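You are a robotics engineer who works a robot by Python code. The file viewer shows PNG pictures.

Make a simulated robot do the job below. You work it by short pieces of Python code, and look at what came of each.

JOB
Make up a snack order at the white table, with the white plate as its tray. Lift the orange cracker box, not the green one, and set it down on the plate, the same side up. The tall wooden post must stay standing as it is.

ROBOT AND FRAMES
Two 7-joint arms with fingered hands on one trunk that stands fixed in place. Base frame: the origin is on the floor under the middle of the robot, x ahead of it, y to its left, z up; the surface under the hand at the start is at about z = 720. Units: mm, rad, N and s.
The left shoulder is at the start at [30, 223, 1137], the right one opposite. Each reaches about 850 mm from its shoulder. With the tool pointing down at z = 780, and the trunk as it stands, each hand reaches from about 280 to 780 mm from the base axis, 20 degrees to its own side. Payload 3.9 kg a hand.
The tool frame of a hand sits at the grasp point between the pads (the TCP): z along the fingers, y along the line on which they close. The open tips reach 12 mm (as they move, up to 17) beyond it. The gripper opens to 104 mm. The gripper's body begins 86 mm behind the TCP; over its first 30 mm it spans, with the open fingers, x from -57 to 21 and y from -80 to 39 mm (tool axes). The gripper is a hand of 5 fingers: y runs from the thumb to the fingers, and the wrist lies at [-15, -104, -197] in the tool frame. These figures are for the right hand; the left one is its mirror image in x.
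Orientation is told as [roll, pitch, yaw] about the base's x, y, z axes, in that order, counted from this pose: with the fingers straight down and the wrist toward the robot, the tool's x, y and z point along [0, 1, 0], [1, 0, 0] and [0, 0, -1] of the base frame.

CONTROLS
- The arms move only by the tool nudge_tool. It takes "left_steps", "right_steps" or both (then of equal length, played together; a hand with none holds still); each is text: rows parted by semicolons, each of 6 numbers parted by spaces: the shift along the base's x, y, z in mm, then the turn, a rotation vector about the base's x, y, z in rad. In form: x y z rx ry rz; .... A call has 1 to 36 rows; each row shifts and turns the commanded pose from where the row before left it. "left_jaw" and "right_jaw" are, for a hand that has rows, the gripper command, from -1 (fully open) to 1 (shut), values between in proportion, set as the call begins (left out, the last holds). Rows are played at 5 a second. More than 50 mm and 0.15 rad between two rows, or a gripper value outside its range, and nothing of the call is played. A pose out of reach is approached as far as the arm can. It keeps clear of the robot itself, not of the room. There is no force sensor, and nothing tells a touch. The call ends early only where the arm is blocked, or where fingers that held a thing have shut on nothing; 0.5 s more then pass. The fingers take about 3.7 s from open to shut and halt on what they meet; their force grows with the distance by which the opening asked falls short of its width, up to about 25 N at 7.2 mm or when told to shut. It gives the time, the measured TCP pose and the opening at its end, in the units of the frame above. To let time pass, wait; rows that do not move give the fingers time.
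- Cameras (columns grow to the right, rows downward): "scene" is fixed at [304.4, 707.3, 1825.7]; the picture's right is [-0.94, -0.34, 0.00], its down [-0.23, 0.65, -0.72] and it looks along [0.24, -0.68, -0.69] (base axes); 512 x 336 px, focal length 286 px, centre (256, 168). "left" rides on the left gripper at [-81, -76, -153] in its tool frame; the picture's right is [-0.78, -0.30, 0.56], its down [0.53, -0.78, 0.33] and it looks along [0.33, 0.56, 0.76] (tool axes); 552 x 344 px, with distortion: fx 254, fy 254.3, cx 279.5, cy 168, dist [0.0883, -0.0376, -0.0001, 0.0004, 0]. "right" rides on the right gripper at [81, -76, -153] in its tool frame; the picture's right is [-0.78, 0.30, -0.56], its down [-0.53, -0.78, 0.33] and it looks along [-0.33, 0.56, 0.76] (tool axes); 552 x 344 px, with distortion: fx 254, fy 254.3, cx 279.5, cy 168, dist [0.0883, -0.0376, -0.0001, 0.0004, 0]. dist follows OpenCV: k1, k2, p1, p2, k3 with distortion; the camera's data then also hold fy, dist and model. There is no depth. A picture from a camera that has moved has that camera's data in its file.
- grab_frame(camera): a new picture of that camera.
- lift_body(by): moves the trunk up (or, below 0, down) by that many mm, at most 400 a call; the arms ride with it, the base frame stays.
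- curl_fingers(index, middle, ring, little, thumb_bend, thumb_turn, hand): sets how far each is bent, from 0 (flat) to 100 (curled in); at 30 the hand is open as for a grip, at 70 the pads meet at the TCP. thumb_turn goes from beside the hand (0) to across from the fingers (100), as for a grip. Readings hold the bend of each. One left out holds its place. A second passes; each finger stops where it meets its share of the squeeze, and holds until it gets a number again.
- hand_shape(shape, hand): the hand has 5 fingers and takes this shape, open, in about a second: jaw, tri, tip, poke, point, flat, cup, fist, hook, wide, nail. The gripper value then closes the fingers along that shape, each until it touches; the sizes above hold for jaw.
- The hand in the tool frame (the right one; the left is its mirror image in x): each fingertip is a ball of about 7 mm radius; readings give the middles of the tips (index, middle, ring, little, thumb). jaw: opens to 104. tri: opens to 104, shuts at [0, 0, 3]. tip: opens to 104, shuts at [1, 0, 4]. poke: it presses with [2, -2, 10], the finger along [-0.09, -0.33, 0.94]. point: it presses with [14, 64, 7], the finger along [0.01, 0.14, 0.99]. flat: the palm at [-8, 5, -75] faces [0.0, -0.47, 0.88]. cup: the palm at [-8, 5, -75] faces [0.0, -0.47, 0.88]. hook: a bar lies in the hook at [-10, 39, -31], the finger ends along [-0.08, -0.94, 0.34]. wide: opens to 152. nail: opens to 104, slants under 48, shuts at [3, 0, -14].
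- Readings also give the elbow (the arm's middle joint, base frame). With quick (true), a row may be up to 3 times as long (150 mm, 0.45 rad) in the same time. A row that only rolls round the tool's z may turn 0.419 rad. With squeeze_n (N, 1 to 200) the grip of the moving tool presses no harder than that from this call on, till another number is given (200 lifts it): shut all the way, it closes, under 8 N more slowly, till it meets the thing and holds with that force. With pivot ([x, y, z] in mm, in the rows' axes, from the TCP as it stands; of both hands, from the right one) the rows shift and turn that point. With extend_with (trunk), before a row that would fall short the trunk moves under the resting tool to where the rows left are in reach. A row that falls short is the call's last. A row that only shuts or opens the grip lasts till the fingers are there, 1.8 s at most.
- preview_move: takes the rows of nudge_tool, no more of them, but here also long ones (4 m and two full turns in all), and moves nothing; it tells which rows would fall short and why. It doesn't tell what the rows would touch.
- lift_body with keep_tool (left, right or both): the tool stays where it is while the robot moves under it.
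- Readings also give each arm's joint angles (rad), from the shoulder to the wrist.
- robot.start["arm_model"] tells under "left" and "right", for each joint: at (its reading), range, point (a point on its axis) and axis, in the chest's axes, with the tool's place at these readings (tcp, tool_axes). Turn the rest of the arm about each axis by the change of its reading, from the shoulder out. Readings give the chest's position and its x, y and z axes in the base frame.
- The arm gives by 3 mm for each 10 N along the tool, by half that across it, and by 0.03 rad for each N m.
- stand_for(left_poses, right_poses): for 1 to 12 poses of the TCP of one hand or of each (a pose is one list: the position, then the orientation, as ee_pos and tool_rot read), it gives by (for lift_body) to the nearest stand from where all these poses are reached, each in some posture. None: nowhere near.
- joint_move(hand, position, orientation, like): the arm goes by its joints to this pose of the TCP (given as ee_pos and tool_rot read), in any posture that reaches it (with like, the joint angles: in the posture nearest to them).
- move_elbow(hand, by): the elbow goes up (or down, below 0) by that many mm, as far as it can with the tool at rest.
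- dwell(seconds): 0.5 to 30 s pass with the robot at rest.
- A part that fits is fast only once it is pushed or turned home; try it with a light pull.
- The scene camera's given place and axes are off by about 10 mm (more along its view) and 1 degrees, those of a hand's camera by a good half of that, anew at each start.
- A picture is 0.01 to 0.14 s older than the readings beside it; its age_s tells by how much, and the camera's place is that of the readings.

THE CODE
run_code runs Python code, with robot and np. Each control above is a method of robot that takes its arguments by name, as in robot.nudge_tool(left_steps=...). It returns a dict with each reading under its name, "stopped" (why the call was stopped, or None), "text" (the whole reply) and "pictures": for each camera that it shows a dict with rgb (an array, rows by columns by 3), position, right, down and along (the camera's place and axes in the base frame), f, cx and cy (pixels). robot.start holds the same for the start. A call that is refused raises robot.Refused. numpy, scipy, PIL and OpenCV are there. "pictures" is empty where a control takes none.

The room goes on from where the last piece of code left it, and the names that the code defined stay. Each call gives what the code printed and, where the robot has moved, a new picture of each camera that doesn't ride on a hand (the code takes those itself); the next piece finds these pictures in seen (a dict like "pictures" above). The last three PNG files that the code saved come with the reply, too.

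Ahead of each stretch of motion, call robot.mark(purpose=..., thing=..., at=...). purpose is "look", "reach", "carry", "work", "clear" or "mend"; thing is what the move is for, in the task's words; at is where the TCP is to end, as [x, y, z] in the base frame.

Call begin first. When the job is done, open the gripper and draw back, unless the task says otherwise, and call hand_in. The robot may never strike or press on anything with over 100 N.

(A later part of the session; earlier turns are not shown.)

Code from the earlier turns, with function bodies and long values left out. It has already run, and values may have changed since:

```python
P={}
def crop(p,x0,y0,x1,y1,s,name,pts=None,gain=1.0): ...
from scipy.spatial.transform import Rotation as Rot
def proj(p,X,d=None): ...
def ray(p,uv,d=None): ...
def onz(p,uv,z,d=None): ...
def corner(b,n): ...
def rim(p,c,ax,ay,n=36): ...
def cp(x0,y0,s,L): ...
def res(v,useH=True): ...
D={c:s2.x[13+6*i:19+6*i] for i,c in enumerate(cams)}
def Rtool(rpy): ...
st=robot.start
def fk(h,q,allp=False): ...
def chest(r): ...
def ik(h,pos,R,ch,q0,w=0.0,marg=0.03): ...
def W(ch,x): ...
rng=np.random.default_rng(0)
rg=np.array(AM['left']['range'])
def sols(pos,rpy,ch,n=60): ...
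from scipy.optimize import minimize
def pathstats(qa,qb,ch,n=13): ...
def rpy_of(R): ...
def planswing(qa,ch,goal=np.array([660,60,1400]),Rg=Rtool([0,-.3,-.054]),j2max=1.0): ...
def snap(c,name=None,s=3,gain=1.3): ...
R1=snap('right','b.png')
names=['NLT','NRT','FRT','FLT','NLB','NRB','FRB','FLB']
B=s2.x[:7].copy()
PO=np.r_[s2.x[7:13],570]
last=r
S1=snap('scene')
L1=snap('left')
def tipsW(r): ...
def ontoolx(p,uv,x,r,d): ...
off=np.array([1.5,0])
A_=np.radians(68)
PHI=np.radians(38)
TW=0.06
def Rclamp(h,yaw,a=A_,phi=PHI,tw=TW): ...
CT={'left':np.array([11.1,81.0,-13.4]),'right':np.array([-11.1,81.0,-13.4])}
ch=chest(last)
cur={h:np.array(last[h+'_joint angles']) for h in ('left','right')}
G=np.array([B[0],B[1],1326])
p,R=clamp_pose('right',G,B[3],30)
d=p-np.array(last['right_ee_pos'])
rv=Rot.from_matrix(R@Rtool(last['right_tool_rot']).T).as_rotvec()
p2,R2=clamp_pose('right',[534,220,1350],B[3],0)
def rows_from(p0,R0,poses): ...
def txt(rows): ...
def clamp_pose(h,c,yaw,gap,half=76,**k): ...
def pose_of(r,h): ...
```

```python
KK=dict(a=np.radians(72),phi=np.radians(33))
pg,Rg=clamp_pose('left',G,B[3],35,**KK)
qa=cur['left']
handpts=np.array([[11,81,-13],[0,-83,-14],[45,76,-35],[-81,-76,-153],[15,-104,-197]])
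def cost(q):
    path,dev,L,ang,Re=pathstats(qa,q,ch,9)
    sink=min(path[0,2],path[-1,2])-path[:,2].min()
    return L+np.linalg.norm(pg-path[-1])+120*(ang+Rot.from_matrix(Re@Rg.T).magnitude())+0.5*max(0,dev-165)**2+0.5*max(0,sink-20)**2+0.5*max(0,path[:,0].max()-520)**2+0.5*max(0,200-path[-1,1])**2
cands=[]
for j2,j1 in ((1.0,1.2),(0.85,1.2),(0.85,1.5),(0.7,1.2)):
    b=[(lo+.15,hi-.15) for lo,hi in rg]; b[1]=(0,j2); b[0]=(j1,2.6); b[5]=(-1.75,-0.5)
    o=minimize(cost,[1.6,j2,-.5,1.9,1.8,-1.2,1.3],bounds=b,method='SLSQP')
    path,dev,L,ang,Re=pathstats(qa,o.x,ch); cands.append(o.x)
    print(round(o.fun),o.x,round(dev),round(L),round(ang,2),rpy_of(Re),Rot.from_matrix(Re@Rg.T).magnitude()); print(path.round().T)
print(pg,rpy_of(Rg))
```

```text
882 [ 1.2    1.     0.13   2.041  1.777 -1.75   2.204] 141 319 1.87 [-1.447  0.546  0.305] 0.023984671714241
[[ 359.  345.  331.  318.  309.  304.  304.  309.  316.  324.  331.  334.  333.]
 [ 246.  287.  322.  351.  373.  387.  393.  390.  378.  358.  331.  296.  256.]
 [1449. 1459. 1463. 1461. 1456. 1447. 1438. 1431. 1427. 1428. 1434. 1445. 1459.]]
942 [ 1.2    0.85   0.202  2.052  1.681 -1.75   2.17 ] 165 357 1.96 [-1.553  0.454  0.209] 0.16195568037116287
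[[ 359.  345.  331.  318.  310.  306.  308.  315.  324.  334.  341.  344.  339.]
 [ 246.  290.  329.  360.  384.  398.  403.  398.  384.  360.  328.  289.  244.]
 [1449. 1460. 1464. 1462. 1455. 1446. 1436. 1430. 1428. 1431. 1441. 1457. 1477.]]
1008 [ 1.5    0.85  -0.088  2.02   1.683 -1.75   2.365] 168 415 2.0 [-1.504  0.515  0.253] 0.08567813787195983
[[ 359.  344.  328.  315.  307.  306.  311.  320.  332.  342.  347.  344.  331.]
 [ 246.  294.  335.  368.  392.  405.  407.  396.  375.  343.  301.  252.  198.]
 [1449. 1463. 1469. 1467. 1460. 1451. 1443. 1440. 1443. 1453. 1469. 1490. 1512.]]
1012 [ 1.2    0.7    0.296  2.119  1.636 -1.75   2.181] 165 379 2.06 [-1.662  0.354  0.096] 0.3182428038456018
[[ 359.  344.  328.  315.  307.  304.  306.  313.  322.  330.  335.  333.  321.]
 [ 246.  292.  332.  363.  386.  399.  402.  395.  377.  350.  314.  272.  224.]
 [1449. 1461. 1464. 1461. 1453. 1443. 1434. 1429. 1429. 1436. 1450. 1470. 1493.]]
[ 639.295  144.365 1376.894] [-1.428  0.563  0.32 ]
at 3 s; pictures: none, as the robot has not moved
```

```python
cands=[]
for j2,j1 in ((1.35,1.3),(1.25,1.3),(1.15,1.3)):
    b=[(lo+.15,hi-.15) for lo,hi in rg]; b[1]=(0,j2); b[0]=(j1,2.6); b[5]=(-1.75,-0.5)
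    o=minimize(cost,[1.6,j2,-.5,1.9,1.8,-1.2,1.3],bounds=b,method='SLSQP')
    path,dev,L,ang,Re=pathstats(qa,o.x,ch); cands.append(o.x)
    print(round(o.fun),o.x,round(dev),round(L),round(ang,2),rpy_of(Re),Rot.from_matrix(Re@Rg.T).magnitude()); print(path.round().T)
    allp=np.array([W(ch,(lambda T,R:T+handpts@R.T)(*fk('left',qa+(o.x-qa)*t))) for t in np.linspace(0,1,15)])
    print(allp.min((0,1)).round(),allp.max((0,1)).round())
    q=o.x
    for t in np.linspace(.2,1,5):
        Rt=Rot.from_rotvec(Rot.from_matrix(Rg@Re.T).as_rotvec()*t).as_matrix()@Re
        q,e=ik('left',path[-1]+(pg-path[-1])*t,Rt,ch,q,w=1); print('   ',q.round(2),round(e,1))
```

```text
781 [ 1.3    1.35  -0.544  1.986  1.89  -1.144  1.955] 139 314 1.84 [-1.428  0.563  0.32 ] 1.2270101889066014e-06
[[ 359.  357.  353.  350.  350.  352.  358.  366.  378.  390.  401.  410.  415.]
 [ 246.  281.  313.  340.  362.  377.  384.  382.  370.  350.  322.  286.  245.]
 [1449. 1454. 1454. 1451. 1443. 1434. 1423. 1413. 1404. 1399. 1398. 1400. 1404.]]
[ 197.  166. 1330.] [ 471.  473. 1646.]
    [ 1.35  1.19 -0.62  1.9   1.76 -1.16  1.98] 0.0
    [ 1.39  1.05 -0.69  1.79  1.66 -1.16  1.96] 0.0
    [ 1.42  0.92 -0.75  1.66  1.58 -1.14  1.93] 0.0
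    [ 1.46  0.79 -0.79  1.5   1.53 -1.12  1.87] 0.0
    [ 1.49  0.66 -0.83  1.31  1.5  -1.09  1.78] 0.0
807 [ 1.3    1.25  -0.523  1.949  1.806 -1.19   1.985] 154 358 1.86 [-1.428  0.563  0.32 ] 1.3371404574470574e-06
[[ 359.  357.  354.  352.  352.  355.  363.  375.  389.  404.  418.  428.  434.]
 [ 246.  285.  320.  351.  375.  391.  397.  393.  380.  356.  323.  282.  235.]
 [1449. 1454. 1455. 1451. 1442. 1431. 1419. 1408. 1399. 1395. 1395. 1399. 1405.]]
[ 199.  166. 1329.] [ 490.  487. 1646.]
    [ 1.34  1.12 -0.6   1.86  1.7  -1.19  1.98] 0.0
    [ 1.38  1.   -0.66  1.76  1.61 -1.19  1.96] 0.0
    [ 1.41  0.88 -0.71  1.63  1.55 -1.17  1.92] 0.0
    [ 1.44  0.77 -0.76  1.48  1.5  -1.14  1.86] 0.0
    [ 1.48  0.65 -0.79  1.31  1.47 -1.11  1.78] 0.0
845 [ 1.3    1.15  -0.202  1.986  1.809 -1.497  2.137] 149 327 1.87 [-1.428  0.563  0.32 ] 7.687011973960854e-07
[[ 359.  350.  340.  332.  327.  326.  329.  336.  346.  356.  366.  372.  372.]
 [ 246.  285.  320.  349.  372.  386.  392.  388.  375.  353.  322.  284.  241.]
 [1449. 1458. 1462. 1460. 1455. 1447. 1439. 1432. 1428. 1429. 1434. 1443. 1455.]]
[ 166.  166. 1369.] [ 441.  481. 1647.]
    [ 1.31  1.04 -0.31  1.92  1.67 -1.45  2.1 ] 0.0
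    [ 1.32  0.92 -0.41  1.82  1.56 -1.4   2.04] 0.0
    [ 1.34  0.81 -0.49  1.69  1.46 -1.35  1.97] 0.0
    [ 1.36  0.69 -0.56  1.52  1.39 -1.29  1.88] 0.0
    [ 1.4   0.57 -0.61  1.31  1.35 -1.22  1.76] 0.0
at 3 s; pictures: none, as the robot has not moved
```

```python
qv=cands[1]; T,RT=fk('left',qv); pv=W(ch,T); Rv=ch[1]@RT
robot.mark(purpose="reach",thing="orange cracker box",at=[round(float(v)) for v in clamp_pose('left',G,B[3],0,**KK)[0]])
try:
    r=robot.joint_move(hand="left",position=[float(v) for v in pv],orientation=[float(v) for v in rpy_of(Rv)],like=[float(v) for v in qv]); print(r['text']); last=r
    L2=snap('left','b.png')
except robot.Refused as e: print('refused',e)
```

```text
time_s: 6.6
left_ee_pos: [433.0, 234.6, 1405.9]
left_tool_rot: [-1.429, 0.566, 0.319]
left_width: 152.0
left_shape: wide
left_bend: [14.0, 16.0, 13.0, 0.0, 0.0, 100.0]
left_fingertips: [[-6.0, 82.5, -14.7], [11.4, 82.2, -13.5], [28.1, 84.1, -16.4], [46.2, 78.2, -39.3], [-0.5, -84.4, -15.2]]
left_joint angles: [0.094, 2.087, 0.206, 1.953, 2.683, -0.578, 1.396]
left_elbow: [13.9, 509.1, 1443.1]
right_ee_pos: [434.8, -30.8, 1553.8]
right_tool_rot: [-0.002, 0.002, 0.0]
right_width: 103.6
right_shape: jaw
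right_bend: [30.0, 30.0, 30.0, 30.0, 30.0, 97.0]
right_fingertips: [[6.9, 58.7, 2.7], [-10.8, 59.3, 4.2], [-28.3, 59.1, 0.0], [-42.7, 57.7, -19.8], [-0.7, -59.1, 2.1]]
right_joint angles: [2.492, 0.061, -1.414, 0.75, -1.504, 1.89, -2.417]
right_elbow: [207.1, -221.0, 1538.0]
trunk travel left (down, up): [-389.0, 2.0]
chest position: [-29.0, 1.7, 1273.9]
chest axes: [[1.0, 0.0, -0.0006], [0.0, 1.0, -0.0017], [0.0006, 0.0017, 1.0]]
at 7 s; pictures: scene, b.png
```

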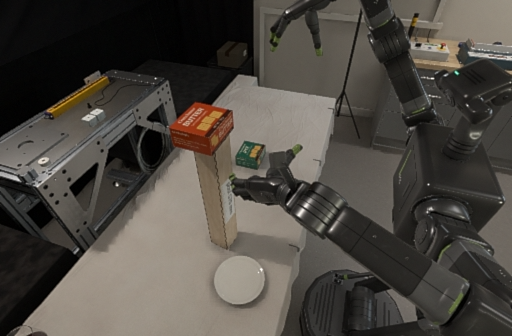

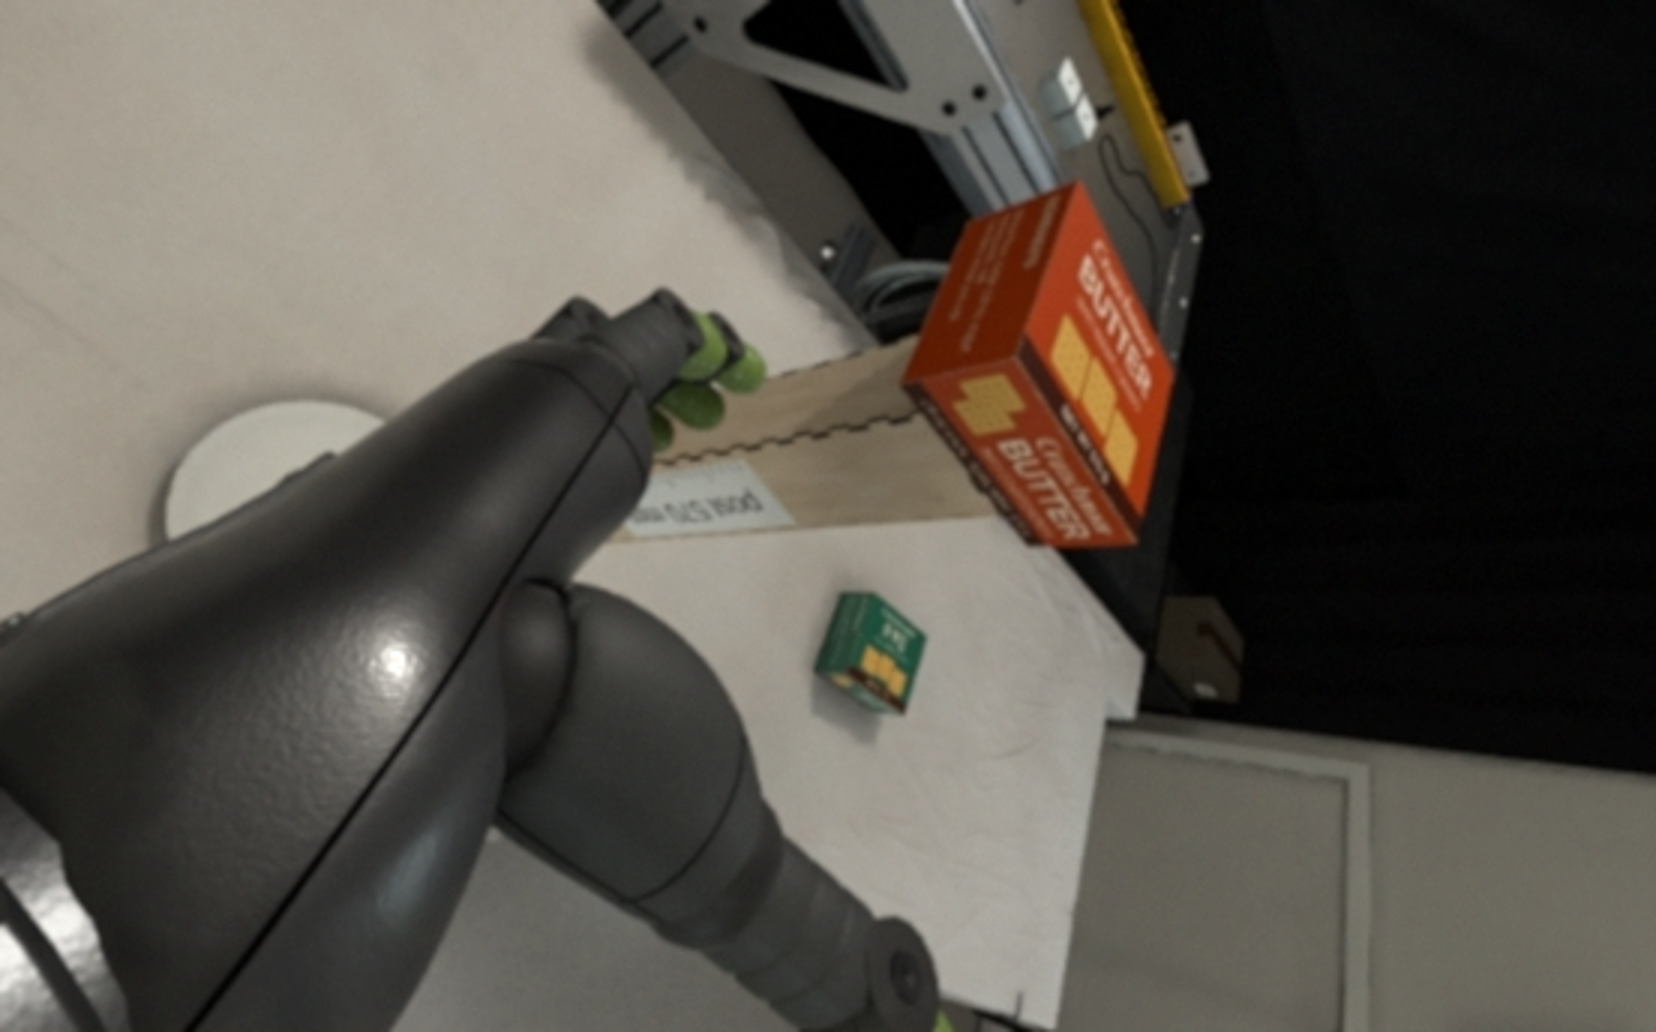

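```python
ch=chest(last); qa=np.array(last['left_joint angles'])
seq=[(G,B[3],35),(G,B[3],0),(G+[0,0,30],B[3],0),([560,190,1345],.12,0),([530,222,1250],.2,0),([530,222,1050],.3,0),([534,220,770],.3,0)]
print(robot.preview_move(left_steps=txt(rows_from(*pose_of(last,'left'),[clamp_pose('left',*x,**KK) for x in seq])))['text'])
def boxdist(X,b):
    Y=Rot.from_rotvec([0,0,-b[3]]).apply(X-[b[0],b[1],b[2]+b[6]/2]); d=np.abs(Y)-np.array(b[4:7])/2
    return np.linalg.norm(np.maximum(d,0),axis=1)+np.minimum(d.max(1),0)
def family(p,R,n=80):
    out=[]
    for i in range(n):
        q,e=ik('left',p,R,ch,rng.uniform(rg[:,0],rg[:,1]))
        if e<1 and all(np.abs(q-o).max()>.15 for o in out): out.append(q)
    return sorted(out,key=lambda q:np.abs(q-qa).sum())
for c,gap in ((G+[-10,0,10],70),(G+[-70,0,20],80)):
    p,R=clamp_pose('left',c,B[3],gap,**KK); print(p)
    for q in family(p,R):
        path,dev,L,ang,Re=pathstats(qa,q,ch,21)
        allp=np.array([W(ch,(lambda T,R:T+handpts@R.T)(*fk('left',qa+(q-qa)*t))) for t in np.linspace(0,1,21)]).reshape(-1,3)
        print(q.round(2),W(ch,fk('left',q,True)[2][3]).round(),'dev',round(dev),'L',round(L),'sink',round(min(path[0,2],path[-1,2])-path[:,2].min()),'clear',boxdist(allp,B).min().round(),boxdist(allp,PO).min().round())
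crop(L2,290,50,405,195,7,'a.png',pts=proj(L2,[corner(B,n) for n in names],D['left']),gain=1.3)
```

```text
left hand would fall short: row 7 (row 7: joint 1, 2 at its end (1 is at the shoulder); short by 177.0 mm and 0.0 rad; another posture of the arm reaches the last pose; with extend_with the robot looks for a place from which the rows are in reach)
left fingertips at the last pose, as now bent (base frame): [[519.0, 306.0, 784.0], [512.0, 301.0, 769.0], [502.0, 301.0, 754.0], [477.0, 312.0, 745.0], [406.0, 217.0, 867.0]]
[ 631.17   179.315 1386.894]
[-0.82  2.4   0.86  1.29  2.77 -0.58  1.24] [ 204.  433. 1437.] dev 28 L 216 sink 0 clear 76.0 124.0
[-1.02  2.32  1.24  1.29  2.34 -0.68  1.5 ] [ 216.  450. 1393.] dev 23 L 213 sink 0 clear 76.0 124.0
[ 1.55  0.75 -0.9   1.29  1.62 -1.08  1.72] [ 261.  435. 1281.] dev 173 L 470 sink 29 clear 76.0 124.0
[ 1.47  0.69 -0.73  1.29  1.51 -1.17  1.72] [ 271.  423. 1263.] dev 171 L 468 sink 28 clear 76.0 124.0
[ 1.77  0.83 -1.3   1.29  1.88 -0.9   1.68] [ 240.  452. 1326.] dev 177 L 477 sink 32 clear 76.0 124.0
[ 1.36  0.57 -0.46  1.29  1.31 -1.33  1.7 ] [ 289.  392. 1234.] dev 169 L 469 sink 27 clear 76.0 124.0
[ 1.96  0.84 -1.62  1.29  2.1  -0.77  1.61] [ 227.  455. 1361.] dev 179 L 482 sink 37 clear 76.0 124.0
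[ 1.31  0.44 -0.24  1.29  1.14 -1.47  1.64] [ 304.  358. 1216.] dev 172 L 477 sink 26 clear 76.0 124.0
[ 2.28  0.76 -2.19  1.29  2.65 -0.59  1.32] [ 206.  438. 1427.] dev 173 L 492 sink 52 clear 68.0 105.0
[ 1.29  0.27  0.    1.29  0.92 -1.63  1.55] [ 319.  312. 1206.] dev 180 L 499 sink 23 clear 76.0 124.0
[ 2.34  0.73 -2.32  1.29  2.82 -0.57  1.21] [ 202.  430. 1442.] dev 170 L 499 sink 57 clear 58.0 94.0
[ 1.45 -0.18  0.69  1.29  0.16 -1.89  1.1 ] [ 335.  179. 1252.] dev 262 L 691 sink 8 clear 76.0 124.0
[-0.75  2.45  0.72  1.29 -0.17  0.56 -2.03] [ 200.  422. 1455.] dev 170 L 481 sink 0 clear 67.0 124.0
[-0.8   2.41  0.83  1.29 -0.33  0.57 -1.93] [ 203.  431. 1441.] dev 164 L 474 sink 0 clear 61.0 120.0
[-0.99  2.33  1.2   1.29 -0.76  0.66 -1.67] [ 214.  449. 1398.] dev 151 L 456 sink 0 clear 47.0 108.0
[-1.12  2.3   1.41  1.29 -0.95  0.73 -1.57] [ 222.  454. 1373.] dev 150 L 454 sink 0 clear 39.0 102.0
[ 1.73 -0.36  1.24  1.29  2.74  1.85 -2.41] [ 318.  125. 1332.] dev 619 L 1831 sink 77 clear 76.0 124.0
[ 2.21 -0.33  2.05  1.29 -1.07 -1.52  0.37] [ 270.  135. 1455.] dev 620 L 1798 sink 67 clear 76.0 124.0
[ 1.55  0.75 -0.91  1.29 -1.51  1.08 -1.42] [ 261.  436. 1282.] dev 286 L 661 sink 0 clear 71.0 118.0
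[ 1.42  0.64 -0.6   1.29 -1.72  1.24 -1.43] [ 280.  410. 1249.] dev 284 L 661 sink 0 clear 72.0 120.0
[ 1.69  0.81 -1.17  1.29 -1.35  0.96 -1.44] [ 247.  448. 1311.] dev 291 L 669 sink 0 clear 70.0 116.0
[ 2.43 -0.14  2.51  1.29 -1.44 -1.23  0.28] [ 236.  189. 1510.] dev 761 L 2318 sink 182 clear 76.0 124.0
[ 1.34  0.52 -0.38  1.29 -1.89  1.38 -1.46] [ 295.  381. 1227.] dev 286 L 675 sink 0 clear 74.0 123.0
[ 1.3   0.39 -0.16  1.29 -2.07  1.52 -1.52] [ 309.  345. 1212.] dev 294 L 702 sink 0 clear 76.0 124.0
[ 2.14  0.82 -1.93  1.29 -0.78  0.67 -1.66] [ 215.  450. 1396.] dev 299 L 701 sink 23 clear 56.0 96.0
[ 2.33 -0.25  2.29  1.29  1.89  1.38 -2.83] [ 253.  158. 1486.] dev 823 L 2621 sink 252 clear 76.0 124.0
[ 2.4   0.68 -2.43  1.29 -0.14  0.55 -2.05] [ 200.  421. 1457.] dev 288 L 709 sink 99 clear 28.0 67.0
[ 2.43 -0.13  2.52  1.29  1.69  1.22 -2.86] [ 235.  191. 1512.] dev 863 L 2789 sink 312 clear 76.0 124.0
[ 571.705  189.301 1396.894]
[-0.58  2.31  0.68  1.54  2.79 -0.52  1.28] [ 149.  458. 1458.] dev 15 L 149 sink 0 clear 83.0 131.0
[-0.84  2.18  1.12  1.54  2.29 -0.64  1.61] [ 166.  482. 1402.] dev 9 L 147 sink 0 clear 83.0 131.0
[-1.01  2.15  1.37  1.54  2.11 -0.73  1.71] [ 177.  488. 1374.] dev 19 L 152 sink 0 clear 80.0 131.0
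[ 1.45  0.85 -0.72  1.54  1.56 -1.18  1.86] [ 236.  461. 1261.] dev 130 L 359 sink 27 clear 83.0 131.0
[ 1.35  0.76 -0.53  1.54  1.45 -1.31  1.85] [ 253.  442. 1237.] dev 126 L 355 sink 28 clear 83.0 131.0
[ 1.65  0.95 -1.06  1.54  1.74 -1.01  1.85] [ 213.  480. 1299.] dev 137 L 370 sink 26 clear 83.0 131.0
[ 1.26  0.59 -0.26  1.54  1.26 -1.5   1.81] [ 279.  401. 1207.] dev 124 L 357 sink 30 clear 83.0 131.0
[ 1.85  1.   -1.36  1.54  1.88 -0.88  1.81] [ 197.  488. 1331.] dev 143 L 381 sink 26 clear 83.0 131.0
[ 2.11  1.   -1.75  1.54  2.09 -0.74  1.72] [ 178.  488. 1372.] dev 147 L 390 sink 29 clear 83.0 131.0
[ 2.39  0.93 -2.16  1.54  2.42 -0.6   1.54] [ 161.  477. 1419.] dev 146 L 400 sink 34 clear 76.0 116.0
[ 1.23  0.24  0.14  1.54  0.88 -1.83  1.63] [ 317.  303. 1188.] dev 135 L 388 sink 27 clear 83.0 131.0
[ 2.56  0.83 -2.46  1.54  2.79 -0.52  1.27] [ 149.  458. 1458.] dev 139 L 422 sink 39 clear 49.0 86.0
[ 1.28  0.05  0.35  1.54  0.63 -1.98  1.47] [ 329.  247. 1198.] dev 154 L 428 sink 21 clear 83.0 131.0
[-0.42  2.53  0.3   1.54 -2.75 -0.52  0.73] [ 139.  407. 1514.] dev 263 L 755 sink 41 clear 73.0 131.0
[-0.45  2.46  0.4   1.54  0.18  0.5  -2.26] [ 140.  424. 1499.] dev 161 L 440 sink 14 clear 83.0 131.0
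[-0.51  2.38  0.54  1.54 -0.11  0.5  -2.04] [ 144.  443. 1478.] dev 154 L 431 sink 10 clear 82.0 131.0
[-0.62  2.28  0.75  1.54 -0.46  0.53 -1.79] [ 151.  463. 1448.] dev 143 L 415 sink 4 clear 73.0 131.0
[-0.69  2.24  0.87  1.54 -0.61  0.57 -1.68] [ 156.  472. 1432.] dev 137 L 407 sink 2 clear 68.0 129.0
[-0.9   2.16  1.21  1.54 -0.92  0.68 -1.49] [ 170.  485. 1392.] dev 126 L 391 sink 0 clear 58.0 122.0
[ 1.42  0.83 -0.68  1.54 -1.6   1.21 -1.28] [ 240.  457. 1255.] dev 237 L 569 sink 0 clear 77.0 127.0
[ 1.69  0.97 -1.13  1.54 -1.37  0.98 -1.3 ] [ 209.  483. 1307.] dev 246 L 576 sink 0 clear 76.0 126.0
[ 1.89  1.   -1.42  1.54 -1.23  0.86 -1.34] [ 194.  488. 1337.] dev 254 L 591 sink 0 clear 73.0 124.0
[ 2.36 -0.37  2.12  1.54 -1.17 -1.59  0.25] [ 237.  121. 1489.] dev 629 L 1801 sink 66 clear 83.0 131.0
[ 2.08  1.   -1.7   1.54 -1.08  0.76 -1.41] [ 181.  489. 1366.] dev 259 L 607 sink 0 clear 70.0 121.0
[ 2.59 -0.17  2.5   1.54 -1.47 -1.29  0.17] [ 196.  179. 1542.] dev 760 L 2285 sink 179 clear 83.0 131.0
[ 2.58  0.82 -2.5   1.54 -0.29  0.51 -1.91] [ 148.  454. 1463.] dev 252 L 638 sink 76 clear 32.0 88.0
[ 2.47 -0.3   2.29  1.54  1.84  1.46 -2.94] [ 219.  143. 1515.] dev 818 L 2574 sink 255 clear 83.0 131.0
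at 7 s; pictures: scene, a.png
```

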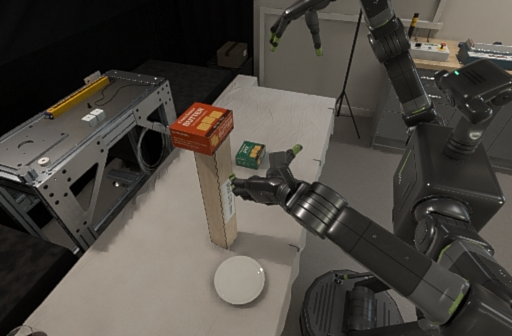

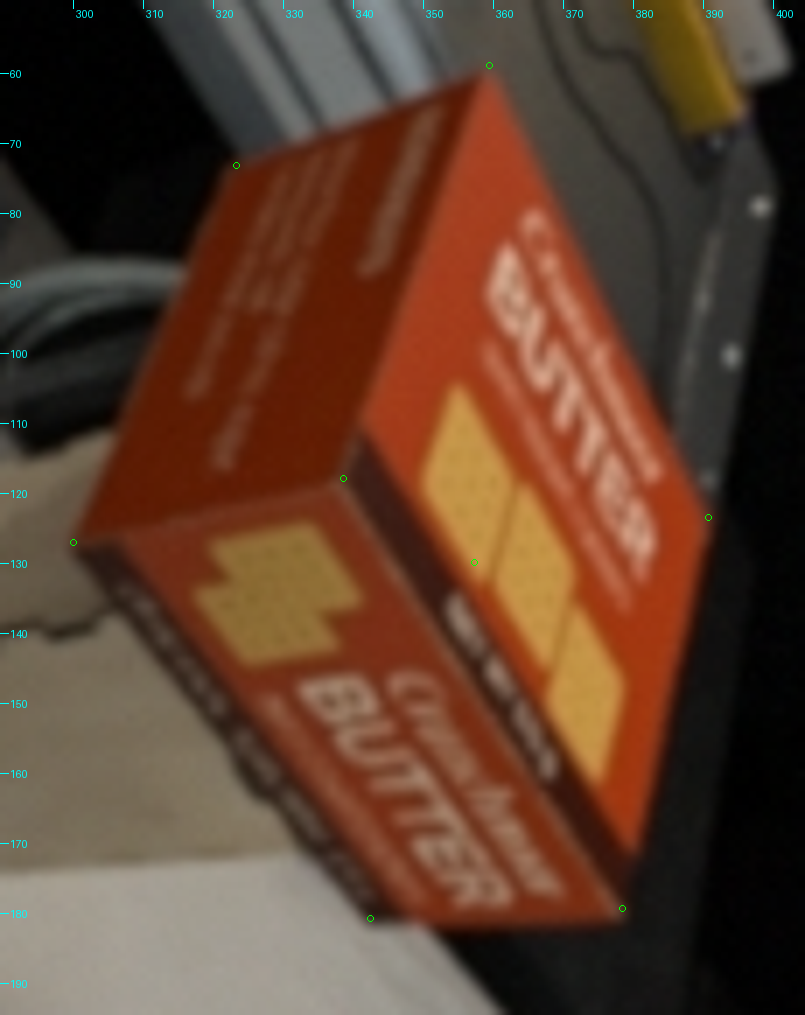

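```python
pv,Rv=clamp_pose('left',G+[-80,0,12],B[3],75,**KK)
qv,e=ik('left',pv,Rv,ch,np.array([1.28,.62,-.3,1.55,1.3,-1.45,1.82]),w=1); print(pv,qv,e,pathstats(qa,qv,ch)[1:3])
try:
    r=robot.joint_move(hand="left",position=[float(v) for v in pv],orientation=[float(v) for v in rpy_of(Rv)],like=[float(v) for v in qv]); print(r['text']); last=r
    L3=snap('left','b.png')
    print(robot.preview_move(left_steps=txt(rows_from(*pose_of(last,'left'),[clamp_pose('left',*x,**KK) for x in seq])),right_steps=txt(rows_from(*pose_of(last,'right'),[clamp_pose('right',*x,**KK) for x in seq])))['text'])
except robot.Refused as e: print('refused',e)
```

```text
[ 561.437  184.308 1388.894] [ 1.231  0.636 -0.302  1.608  1.3   -1.459  1.857] 0.0006400890704339707 (np.float64(113.9930710056951), np.float64(335.9038198023899))
refused it found no way there; nothing moved
at 7 s; pictures: scene
```

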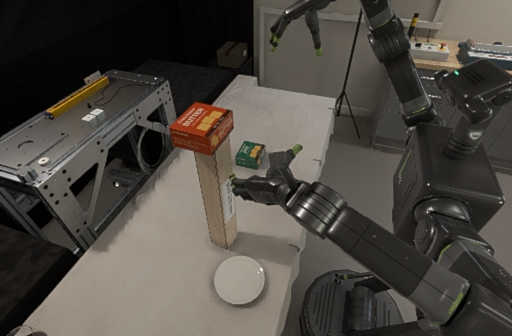

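```python
for pv in ([560,200,1410],[560,200,1440],[520,215,1420],[500,230,1430],[540,260,1420],[600,230,1410]):
    for lk in ([1.28,.62,-.3,1.55,1.3,-1.45,1.82],[1.45,.9,-.72,1.55,1.56,-1.18,1.86],[1.85,1,-1.36,1.55,1.88,-.88,1.8]):
        qv,e=ik('left',pv,Rv,ch,np.array(lk),w=1); path,dev,L,ang,Re=pathstats(qa,qv,ch,21)
        print(pv,qv.round(2),round(e,1),'dev',round(dev),'L',round(L),'ang',round(ang,2),'sink',round(min(path[0,2],path[-1,2])-path[:,2].min()))
```

```text
[560, 200, 1410] [ 1.29  0.65 -0.29  1.55  1.33 -1.5   1.83] 0.0 dev 120 L 337 ang 0.38 sink 27
[560, 200, 1410] [ 1.47  0.88 -0.72  1.55  1.6  -1.21  1.86] 0.0 dev 126 L 341 ang 0.54 sink 24
[560, 200, 1410] [ 1.87  1.02 -1.35  1.55  1.9  -0.92  1.81] 0.0 dev 140 L 363 ang 0.81 sink 24
[560, 200, 1440] [ 1.39  0.62 -0.31  1.49  1.33 -1.54  1.84] 0.0 dev 128 L 356 ang 0.44 sink 9
[560, 200, 1440] [ 1.55  0.84 -0.72  1.49  1.6  -1.27  1.87] 0.0 dev 133 L 357 ang 0.59 sink 7
[560, 200, 1440] [ 1.93  0.98 -1.33  1.49  1.92 -0.99  1.81] 0.0 dev 144 L 375 ang 0.85 sink 9
[520, 215, 1420] [ 1.27  0.72 -0.23  1.67  1.39 -1.55  1.9 ] 0.0 dev 99 L 272 ang 0.28 sink 18
[520, 215, 1420] [ 1.46  0.98 -0.67  1.67  1.65 -1.24  1.91] 0.0 dev 107 L 277 ang 0.45 sink 13
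[520, 215, 1420] [ 1.91  1.13 -1.33  1.67  1.92 -0.96  1.85] 0.0 dev 124 L 306 ang 0.72 sink 13
[500, 230, 1430] [ 1.27  0.76 -0.2   1.69  1.44 -1.59  1.91] 0.0 dev 95 L 244 ang 0.25 sink 8
[500, 230, 1430] [ 1.47  1.03 -0.64  1.69  1.7  -1.27  1.91] 0.0 dev 103 L 248 ang 0.42 sink 4
[500, 230, 1430] [ 1.93  1.18 -1.3   1.69  1.95 -1.01  1.84] 0.0 dev 121 L 279 ang 0.68 sink 4
[540, 260, 1420] [ 1.29  0.74 -0.21  1.51  1.42 -1.57  1.75] 0.0 dev 123 L 298 ang 0.36 sink 8
[540, 260, 1420] [ 1.46  0.99 -0.65  1.51  1.71 -1.28  1.75] 0.0 dev 126 L 298 ang 0.48 sink 8
[540, 260, 1420] [ 1.88  1.13 -1.3   1.51  2.01 -1.02  1.67] 0.0 dev 139 L 321 ang 0.72 sink 12
[600, 230, 1410] [ 1.36  0.62 -0.31  1.32  1.33 -1.48  1.66] 0.0 dev 159 L 407 ang 0.54 sink 21
[600, 230, 1410] [ 1.5   0.82 -0.71  1.32  1.62 -1.24  1.69] 0.0 dev 160 L 403 ang 0.64 sink 23
[600, 230, 1410] [ 1.84  0.95 -1.32  1.32  1.98 -0.98  1.62] 0.0 dev 167 L 415 ang 0.87 sink 29
at 7 s; pictures: none, as the robot has not moved
```

```python
done=False
for pv,lk in (([500,230,1430],[1.27,.76,-.2,1.69,1.44,-1.59,1.91]),([500,230,1430],[1.47,1.03,-.64,1.69,1.7,-1.27,1.91]),([540,250,1435],[1.29,.74,-.21,1.51,1.42,-1.57,1.75])):
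    qv,e=ik('left',pv,Rv,ch,np.array(lk),w=1)
    try:
        r=robot.joint_move(hand="left",position=[float(v) for v in pv],orientation=[float(v) for v in rpy_of(Rv)],like=[float(v) for v in qv]); print(r['text']); last=r; done=True; break
    except robot.Refused as e: print('refused',pv,e)
if done:
    L3=snap('left','b.png')
    print(robot.preview_move(left_steps=txt(rows_from(*pose_of(last,'left'),[clamp_pose('left',*x,**KK) for x in seq])),right_steps=txt(rows_from(*pose_of(last,'right'),[clamp_pose('right',*x,**KK) for x in seq])))['text'])
```

```text
time_s: 8.0
left_ee_pos: [500.3, 230.5, 1430.0]
left_tool_rot: [-1.425, 0.563, 0.323]
left_width: 152.0
left_shape: wide
left_bend: [14.0, 16.0, 13.0, 0.0, 0.0, 100.0]
left_fingertips: [[-6.0, 82.5, -14.7], [11.4, 82.2, -13.5], [28.1, 84.1, -16.4], [46.2, 78.2, -39.3], [-0.5, -84.4, -15.2]]
left_joint angles: [-0.248, 2.183, 0.492, 1.696, 2.745, -0.621, 1.34]
left_elbow: [76.3, 484.0, 1461.6]
right_ee_pos: [435.0, -30.5, 1553.7]
right_tool_rot: [-0.002, 0.002, 0.0]
right_width: 103.6
right_shape: jaw
right_bend: [30.0, 30.0, 30.0, 30.0, 30.0, 97.0]
right_fingertips: [[6.9, 58.7, 2.7], [-10.8, 59.3, 4.2], [-28.3, 59.1, 0.0], [-42.7, 57.7, -19.8], [-0.7, -59.1, 2.1]]
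right_joint angles: [2.494, 0.059, -1.414, 0.749, -1.504, 1.89, -2.419]
right_elbow: [207.1, -221.0, 1538.0]
trunk travel left (down, up): [-389.0, 2.0]
chest position: [-28.7, 1.6, 1273.6]
chest axes: [[1.0, 0.0, -0.0008], [0.0, 1.0, -0.0017], [0.0008, 0.0017, 1.0]]
left hand would fall short: row 7 (row 7: joint 1 at its end (1 is at the shoulder); short by 178.0 mm and 0.0 rad; another posture of the arm reaches the last pose; with extend_with the robot looks for a place from which the rows are in reach)
left fingertips at the last pose, as now bent (base frame): [[518.0, 304.0, 784.0], [511.0, 299.0, 769.0], [501.0, 300.0, 755.0], [476.0, 311.0, 745.0], [405.0, 216.0, 867.0]]
right fingertips at the last pose, as now bent (base frame): [[548.0, 158.0, 797.0], [539.0, 157.0, 782.0], [530.0, 151.0, 768.0], [521.0, 131.0, 759.0], [446.0, 164.0, 854.0]]
at 8 s; pictures: scene, b.png
```

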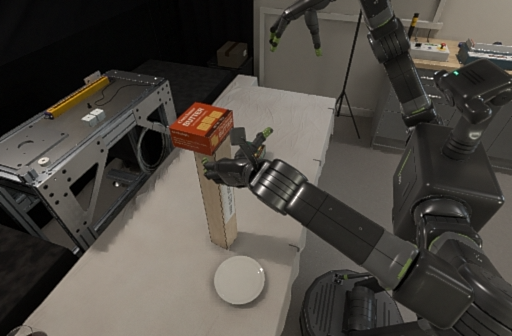

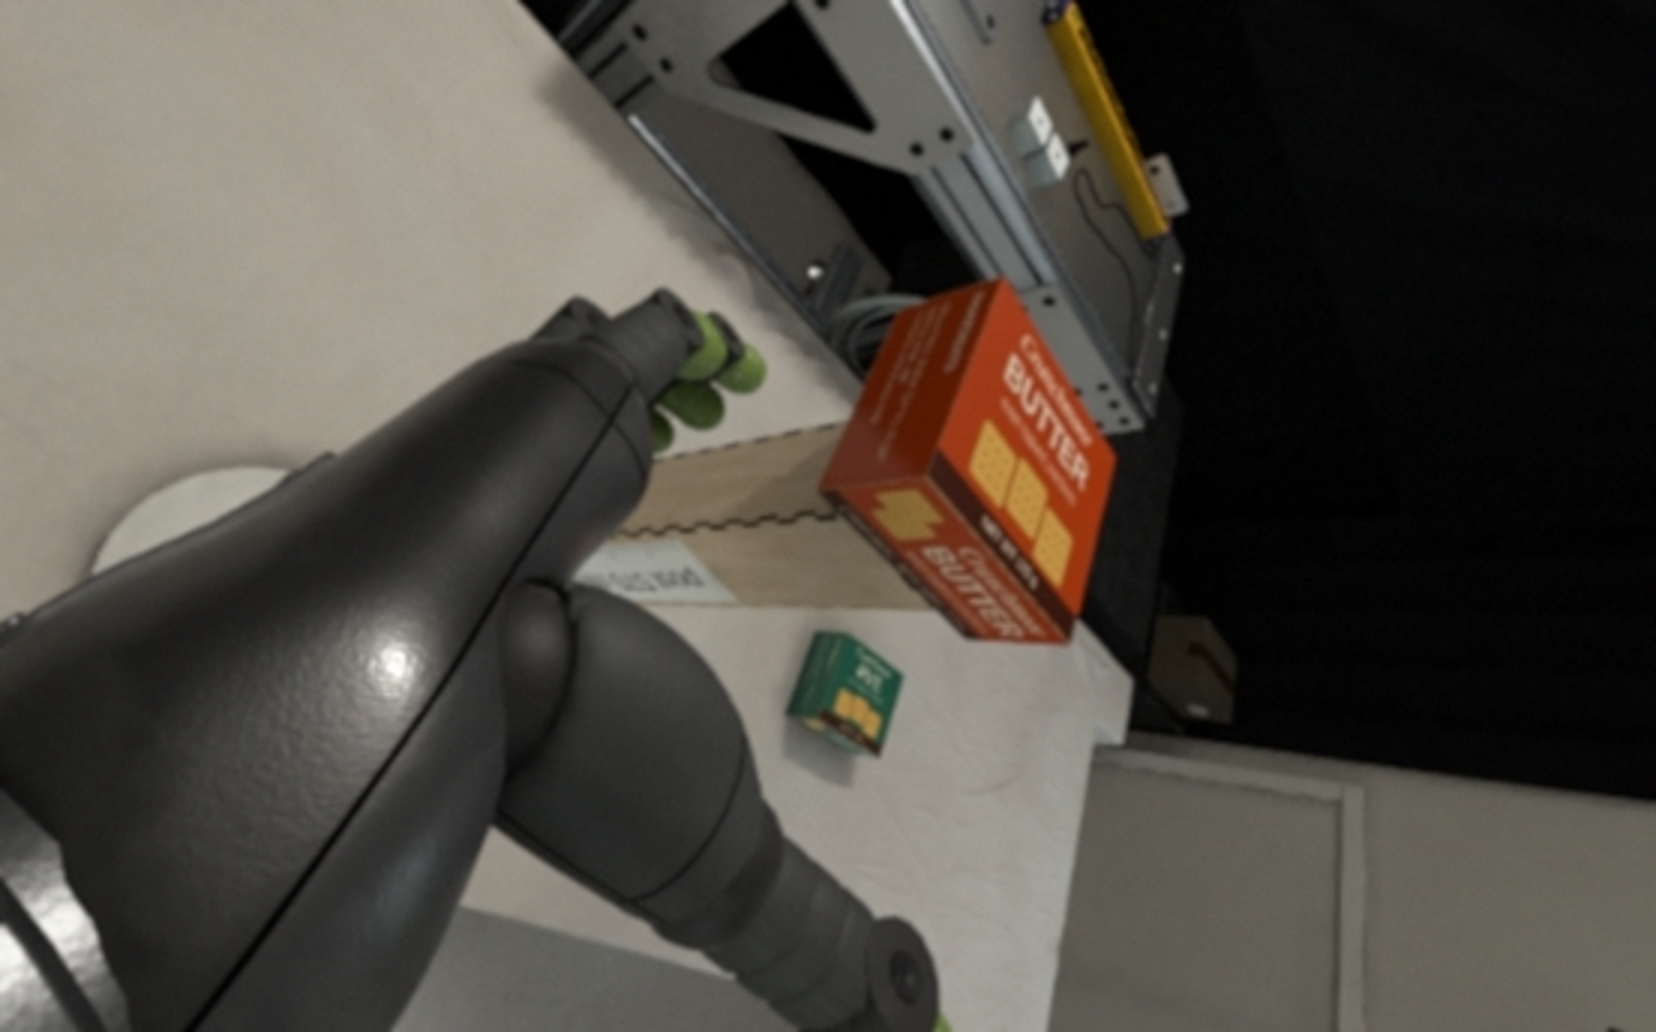

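```python
Rp=Rtool([0,0,0]); wo=Rp@np.array([15,-104.4,-197.3])
def by_at(w): 
    p=np.array(w)-wo; return robot.stand_for(left_poses=[[float(p[0]),float(p[1]),float(p[2]),0,0,0]])['by']
for z in (950,850,750,650):
    out=[(x,by_at([x,223,z])) for x in range(300,800,15)]
    print(z,[(out[i][0],out[i][1],out[i+1][1]) for i in range(len(out)-1) if out[i][1]!=out[i+1][1]])
```

```text
950 [(390, 0.0, -100.0), (480, -100.0, -200.0), (540, -200.0, -300.0), (690, -300.0, None)]
850 [(405, -100.0, -200.0), (510, -200.0, -300.0), (690, -300.0, None)]
750 [(300, -100.0, -200.0), (450, -200.0, -300.0), (660, -300.0, None)]
650 [(345, -200.0, -300.0), (615, -300.0, None)]
at 8 s; pictures: scene
```

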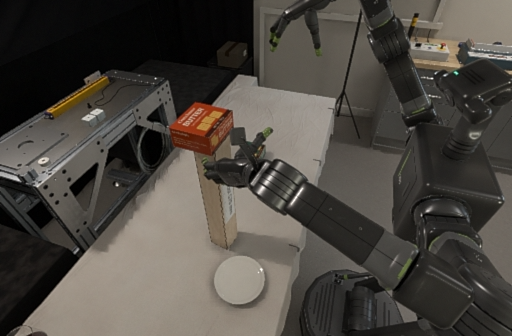

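```python
def chest_at(by):
    pt=max(0,(-by-99)*0.0019); return np.array([-28.9+270*np.sin(pt),1.6,1273.6+by]),Rot.from_rotvec([0,pt,0]).as_matrix()
def best_margin(h,p,R,chx,q):
    best=None
    for m in (0.0,0.1,0.2,0.3,0.4):
        q2,e=ik(h,p,R,chx,q,w=.3,marg=m)
        if e<0.7: best=(m,q2); q=q2
        else: break
    return best
ql=np.array([-.9,2.0,1.4,2.0,2.3,-.8,1.3]); qr=np.array([1.2,.3,-1.3,1.6,-2.3,.9,-.6])
for by,z in ((0,1100),(0,1050),(0,1000),(-200,772),(-250,772),(-300,772),(-350,772),(-250,830),(-300,830)):
    for yaw in (0,0.15,0.3):
        o=[]
        for h,q in (('left',ql),('right',qr)):
            b=best_margin(h,*clamp_pose(h,[534,220,z],yaw,0,**KK),chest_at(by),q)
            o.append('none' if b is None else f"{b[0]} {b[1].round(2)}")
        print(by,z,yaw,' | '.join(o))
```

```text
0 1100 0 0.3 [-0.85  1.74  0.59  1.97  2.39 -0.21  1.08] | 0.0 [ 1.11  0.21 -1.28  1.87 -2.83  1.11 -0.23]
0 1100 0.15 0.3 [-0.85  1.69  0.6   2.13  0.98 -0.2   2.54] | 0.2 [ 1.11  0.28 -1.23  1.82 -2.64  0.92 -0.44]
0 1100 0.3 none | 0.4 [ 1.18  0.34 -1.27  1.74 -2.37  0.72 -0.68]
0 1050 0 none | none
0 1050 0.15 0.4 [-0.75  1.93  0.19  2.08  2.17  0.25  1.41] | 0.1 [ 1.    0.28 -1.25  1.78 -2.74  0.84 -0.46]
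0 1050 0.3 none | 0.4 [ 1.09  0.33 -1.3   1.69 -2.45  0.64 -0.69]
0 1000 0 0.2 [-0.95  2.21  0.07  1.86  1.52  0.59  2.11] | none
0 1000 0.15 0.2 [-0.95  2.1   0.15  2.01  1.98  0.51  1.65] | 0.0 [ 0.87  0.26 -1.23  1.72 -2.83  0.76 -0.52]
0 1000 0.3 0.2 [-0.95  2.28  0.05  2.14  2.33  0.79  1.51] | 0.4 [ 0.75  0.21 -0.98  1.63 -2.46  0.73 -1.1 ]
-200 772 0 0.4 [-0.75  1.93  0.13  1.98  1.43  0.43  1.96] | none
-200 772 0.15 0.3 [-0.85  1.79  0.29  2.12  2.05  0.36  1.29] | none
-200 772 0.3 0.2 [-0.95  1.82  0.35  2.24  2.42  0.6   0.98] | 0.2 [ 0.93  0.31 -1.15  1.78 -2.66  0.69 -0.82]
-250 772 0 0.3 [-0.85  1.49  0.72  2.14  2.21 -0.16  1.02] | none
-250 772 0.15 0.2 [-0.42  1.31  0.35  2.28  0.94 -0.29  2.22] | none
-250 772 0.3 0.1 [-0.3   1.19  0.22  2.4   0.47 -0.51  2.64] | 0.2 [ 1.06  0.31 -1.1   1.94 -2.66  0.87 -0.76]
-300 772 0 0.2 [-0.95  1.36  1.1   2.26  1.9  -0.32  1.4 ] | 0.0 [ 2.16  0.1  -1.98  2.14 -2.86  1.19  0.72]
-300 772 0.15 0.1 [-0.67  1.27  0.84  2.4   1.16 -0.4   2.13] | 0.0 [ 1.31  0.26 -1.22  2.13 -2.86  1.17 -0.36]
-300 772 0.3 none | 0.2 [ 1.32  0.33 -1.16  2.07 -2.64  0.99 -0.57]
-350 772 0 0.1 [-0.99  1.28  1.42  2.34  1.93 -0.46  1.51] | 0.1 [ 1.99  0.16 -1.59  2.22 -2.76  1.4   0.3 ]
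-350 772 0.15 0.0 [-0.81  1.22  1.27  2.49  1.38 -0.49  2.08] | 0.1 [ 1.54  0.22 -1.2   2.21 -2.76  1.33 -0.29]
-350 772 0.3 none | 0.3 [ 1.62  0.34 -1.21  2.16 -2.56  1.08 -0.4 ]
-250 830 0 0.3 [-0.85  1.42  0.94  2.2   1.87 -0.34  1.45] | 0.0 [ 1.88  0.19 -1.82  2.09 -2.86  1.17  0.47]
-250 830 0.15 0.1 [-0.75  1.37  0.84  2.35  1.11 -0.36  2.23] | 0.0 [ 1.23  0.25 -1.19  2.06 -2.81  1.13 -0.41]
-250 830 0.3 0.0 [-0.46  1.3   0.55  2.48  0.65 -0.58  2.68] | 0.2 [ 1.29  0.34 -1.18  2.   -2.58  0.93 -0.58]
-300 830 0 0.2 [-0.95  1.35  1.32  2.29  1.88 -0.49  1.57] | 0.1 [ 1.81  0.19 -1.5   2.17 -2.76  1.37  0.17]
-300 830 0.15 0.0 [-0.86  1.3   1.24  2.44  1.36 -0.49  2.14] | 0.1 [ 1.42  0.21 -1.14  2.15 -2.73  1.3  -0.38]
-300 830 0.3 none | 0.3 [ 1.46  0.3  -1.12  2.1  -2.52  1.09 -0.54]
at 8 s; pictures: none, as the robot has not moved
```

```python
import time, itertools
pL,RL=pose_of(last,'left')
seq2=[(G,B[3],35),(G+[0,0,30],B[3],0),([560,190,1345],.12,0),([534,220,770],.3,0)]
tail=[clamp_pose('left',*x,**KK) for x in seq2]
C=[np.array(d) for d in itertools.product((0,-60,-120,-180,-240),(0,60,120,180),(0,-60,-120,-180,-240))]
C.sort(key=lambda d:np.linalg.norm(d)+np.linalg.norm(pL+d-tail[0][0]))
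t0=time.time(); ok=0
for d in C:
    Ln=np.linalg.norm(d)+np.linalg.norm(pL+d-tail[0][0])
    if Ln<330: continue
    t=robot.preview_move(left_steps=txt(rows_from(pL,RL,[(pL+d,RL)]+tail)))['text'].split('\n')[0]
    print(d,round(Ln),t[:110])
    ok+=t.startswith('every')
    if ok>=5 or time.time()-t0>80: break
print(time.time()-t0)
```

```text
[-60  60   0] 337 left hand would fall short: row 5 (row 5: joint 1 at its end (1 is at the shoulder); short by 180.0 mm and 0.0
[   0   60 -120] 347 left hand would fall short: row 5 (row 5: joint 1 at its end (1 is at the shoulder); short by 180.0 mm and 0.0
[-60  60 -60] 351 left hand would fall short: row 5 (row 5: joint 1 at its end (1 is at the shoulder); short by 180.0 mm and 0.0
[ -60    0 -120] 361 left hand would fall short: row 5 (row 5: joint 1 at its end (1 is at the shoulder); short by 180.0 mm and 0.0
[  0 120   0] 374 left hand would fall short: row 5 (row 5: joint 1 at its end (1 is at the shoulder); short by 179.0 mm and 0.0
[  0 120 -60] 383 left hand would fall short: row 5 (row 5: joint 1 at its end (1 is at the shoulder); short by 180.0 mm and 0.0
[   0    0 -180] 387 left hand would fall short: row 5 (row 5: joint 1 at its end (1 is at the shoulder); short by 178.0 mm and 0.0
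[-120    0    0] 398 left hand would fall short: row 5 (row 5: joint 1 at its end (1 is at the shoulder); short by 179.0 mm and 0.0
[ -60   60 -120] 403 left hand would fall short: row 5 (row 5: joint 1 at its end (1 is at the shoulder); short by 179.0 mm and 0.0
[-120    0  -60] 407 left hand would fall short: row 5 (row 5: joint 1 at its end (1 is at the shoulder); short by 179.0 mm and 0.0
[-60 120   0] 426 left hand would fall short: row 5 (row 5: joint 1 at its end (1 is at the shoulder); short by 179.0 mm and 0.0
[   0  120 -120] 427 left hand would fall short: row 5 (row 5: joint 1 at its end (1 is at the shoulder); short by 178.0 mm and 0.0
[   0   60 -180] 428 left hand would fall short: row 5 (row 5: joint 1 at its end (1 is at the shoulder); short by 179.0 mm and 0.0
[-60 120 -60] 434 left hand would fall short: row 5 (row 5: joint 1 at its end (1 is at the shoulder); short by 179.0 mm and 0.0
[-120   60    0] 436 left hand would fall short: row 5 (row 5: joint 1 at its end (1 is at the shoulder); short by 179.0 mm and 0.0
[ -60    0 -180] 441 left hand would fall short: row 5 (row 5: joint 1 at its end (1 is at the shoulder); short by 179.0 mm and 0.0
[-120   60  -60] 444 every row is in reach
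[-120    0 -120] 451 left hand would fall short: row 5 (row 5: joint 1 at its end (1 is at the shoulder); short by 179.0 mm and 0.0
[ -60  120 -120] 474 every row is in reach
[ -60   60 -180] 477 every row is in reach
[-120   60 -120] 485 every row is in reach
[  0 180   0] 485 left hand would fall short: row 5 (row 5: joint 1, 2 at its end (1 is at the shoulder); short by 177.0 mm and 
[   0    0 -240] 488 left hand would fall short: row 5 (row 5: joint 1 at its end (1 is at the shoulder); short by 179.0 mm and 0.0
[  0 180 -60] 490 left hand would fall short: row 5 (row 5: joint 1, 2 at its end (1 is at the shoulder); short by 177.0 mm and 
[   0  120 -180] 495 left hand would fall short: row 5 (row 5: joint 1, 2 at its end (1 is at the shoulder); short by 177.0 mm and 
[-120  120    0] 505 left hand would fall short: row 5 (row 5: joint 1, 2 at its end (1 is at the shoulder); short by 177.0 mm and 
[-120  120  -60] 511 every row is in reach
9.53575348854065
at 8 s; pictures: scene
```

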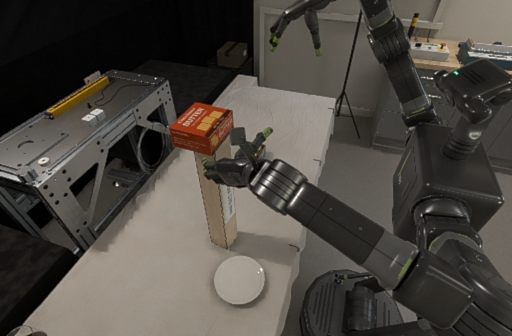

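```python
from scipy.interpolate import CubicSpline
HP=np.array([[-6,82.5,-14.7,8],[11.4,82.2,-13.5,8],[28,84,-16.4,8],[46,78,-39,8],[0,-84,-15,9],
 [-6,68,-45,11],[11,75,-55,11],[28,69,-55,11],[45,58,-66,11],[-8,30,-72,16],[45,25,-85,14],[0,-63,-28,12],[0,-47,-48,14],[0,-35,-66,18],[8,0,-88,16],[15,-70,-152,42],[15,-104,-197,55],[-81,-76,-153,25]])
def hand_world(h,p,R):
    X=HP[:,:3]*([1,1,1] if h=='left' else [-1,1,1]); return p+X@R.T
def clear(h,poses,b): return min((boxdist(hand_world(h,p,R),b)-HP[:,3]).min() for p,R in poses)
def slerp(Ra,Rb,t): return Rot.from_rotvec(Rot.from_matrix(Rb@Ra.T).as_rotvec()*t).as_matrix()@Ra
def ease(n): t=np.arange(1,n+1)/n; return t*t*(3-2*t)
N=20
pR,RR=pose_of(last,'right'); gL=clamp_pose('left',G,B[3],30,**KK); gR=clamp_pose('right',G,B[3],30,**KK)
posesR=[(pR+(gR[0]-pR)*s+np.array([0,-15,0])*np.sin(np.pi*s),slerp(RR,gR[1],s)) for s in ease(N)]
seq3=[(G,B[3],0),(G+[0,0,30],B[3],0),([560,190,1345],.12,0),([530,222,1250],.22,0),([530,222,1050],.33,0),([534,220,770],.33,0)]
for d in ([-100,75,-80],[-110,75,-90],[-120,70,-80],[-120,80,-100]):
    cs=CubicSpline([0,.42,1],[pL,pL+d,gL[0]],bc_type='clamped')
    posesL=[(cs(t),slerp(RL,gL[1],t)) for t in np.arange(1,N+1)/N]
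    rl=rows_from(pL,RL,posesL+[clamp_pose('left',*x,**KK) for x in seq3]); rr=rows_from(pR,RR,posesR+[clamp_pose('right',*x,**KK) for x in seq3])
    print(d,robot.preview_move(left_steps=txt(rl),right_steps=txt(rr))['text'].split('\n')[0][:200])
    print(np.linalg.norm(rl[:N,:3],axis=1).max(),np.linalg.norm(rr[:N,3:],axis=1).max(),[round(clear(h,ps,b)) for h,ps in (('left',posesL),('right',posesR)) for b in (B,PO)])
```

```text
[-100, 75, -80] every row is in reach
37.02177857668819 0.12497180754738998 [30, 74, 30, 62]
[-110, 75, -90] every row is in reach
38.405462286778786 0.12497180754738998 [30, 74, 30, 62]
[-120, 70, -80] every row is in reach
38.98429208714808 0.12497180754738998 [30, 74, 30, 62]
[-120, 80, -100] every row is in reach
40.22180508324817 0.12497180754738998 [30, 74, 30, 62]
at 8 s; pictures: scene
```

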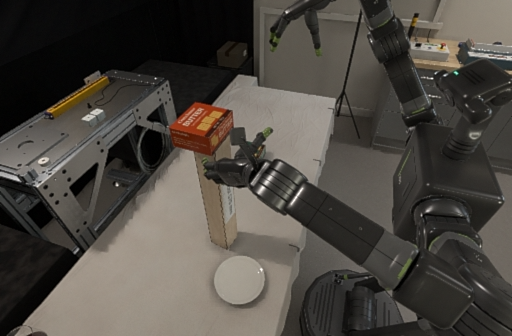

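```python
robot.mark(purpose="reach",thing="orange cracker box",at=[round(float(v)) for v in clamp_pose('left',G,B[3],0,**KK)[0]])
cs=CubicSpline([0,.42,1],[pL,pL+[-110,75,-90],gL[0]],bc_type='clamped')
posesL=[(cs(t),slerp(RL,gL[1],t)) for t in np.arange(1,N+1)/N]
cmd={'left':(np.array([500,230,1430.]),Rv),'right':(np.array([434.8,-30.6,1553.8]),Rtool([-0.002,0.002,0]))}
def go(pl,pr,**k):
    global last
    r=robot.nudge_tool(left_steps=txt(rows_from(*cmd['left'],pl)),right_steps=txt(rows_from(*cmd['right'],pr)),**k)
    cmd['left']=pl[-1]; cmd['right']=pr[-1]; last=r
    print(r['stopped']); print(r['text'])
    for h in cmd:
        p,R=pose_of(r,h); print(h,'err',p-cmd[h][0],Rot.from_matrix(R@cmd[h][1].T).as_rotvec())
    return r
robot.hand_shape(shape="wide",hand="right")
r=go(posesL,posesR)
L4=snap('left','b.png'); R4=snap('right','c.png'); S4=snap('scene','a.png'); r4=r
```

```text
None
time_s: 14.1
left_ee_pos: [638.6, 138.4, 1378.1]
left_tool_rot: [-1.427, 0.564, 0.319]
left_width: 152.0
left_shape: wide
left_bend: [14.0, 16.0, 13.0, 0.0, 0.0, 100.0]
left_fingertips: [[-6.0, 82.5, -14.7], [11.4, 82.2, -13.5], [28.1, 84.1, -16.4], [46.2, 78.2, -39.3], [-0.5, -84.4, -15.2]]
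left_joint angles: [1.396, 0.572, -0.618, 1.33, 1.344, -1.215, 1.785]
left_elbow: [290.2, 394.1, 1244.1]
right_ee_pos: [629.3, -14.7, 1380.1]
right_tool_rot: [1.427, 0.562, -0.426]
right_width: 151.8
right_shape: wide
right_bend: [14.0, 16.0, 13.0, 0.0, 0.0, 100.0]
right_fingertips: [[5.9, 82.5, -13.6], [-11.2, 83.3, -13.1], [-27.9, 83.3, -17.0], [-45.0, 78.5, -37.6], [-0.2, -83.3, -14.5]]
right_joint angles: [1.778, 0.56, -1.344, 1.468, -1.822, 0.84, -0.757]
right_elbow: [290.2, -379.0, 1339.7]
left joints allow a turn about the tool's z of: [2.269, -1.047]
right joints allow a turn about the tool's z of: [1.396, -2.793]
trunk travel left (down, up): [-389.0, 2.0]
chest position: [-27.2, 1.0, 1276.5]
chest axes: [[1.0, 0.0, -0.0026], [0.0, 1.0, -0.0004], [0.0026, 0.0004, 1.0]]
left err [-0.428 -0.972  1.206] [ 0.     0.001 -0.001]
right err [-1.592 -2.372  3.206] [-0.001 -0.     0.001]
at 14 s; pictures: scene, b.png, c.png, a.png
```

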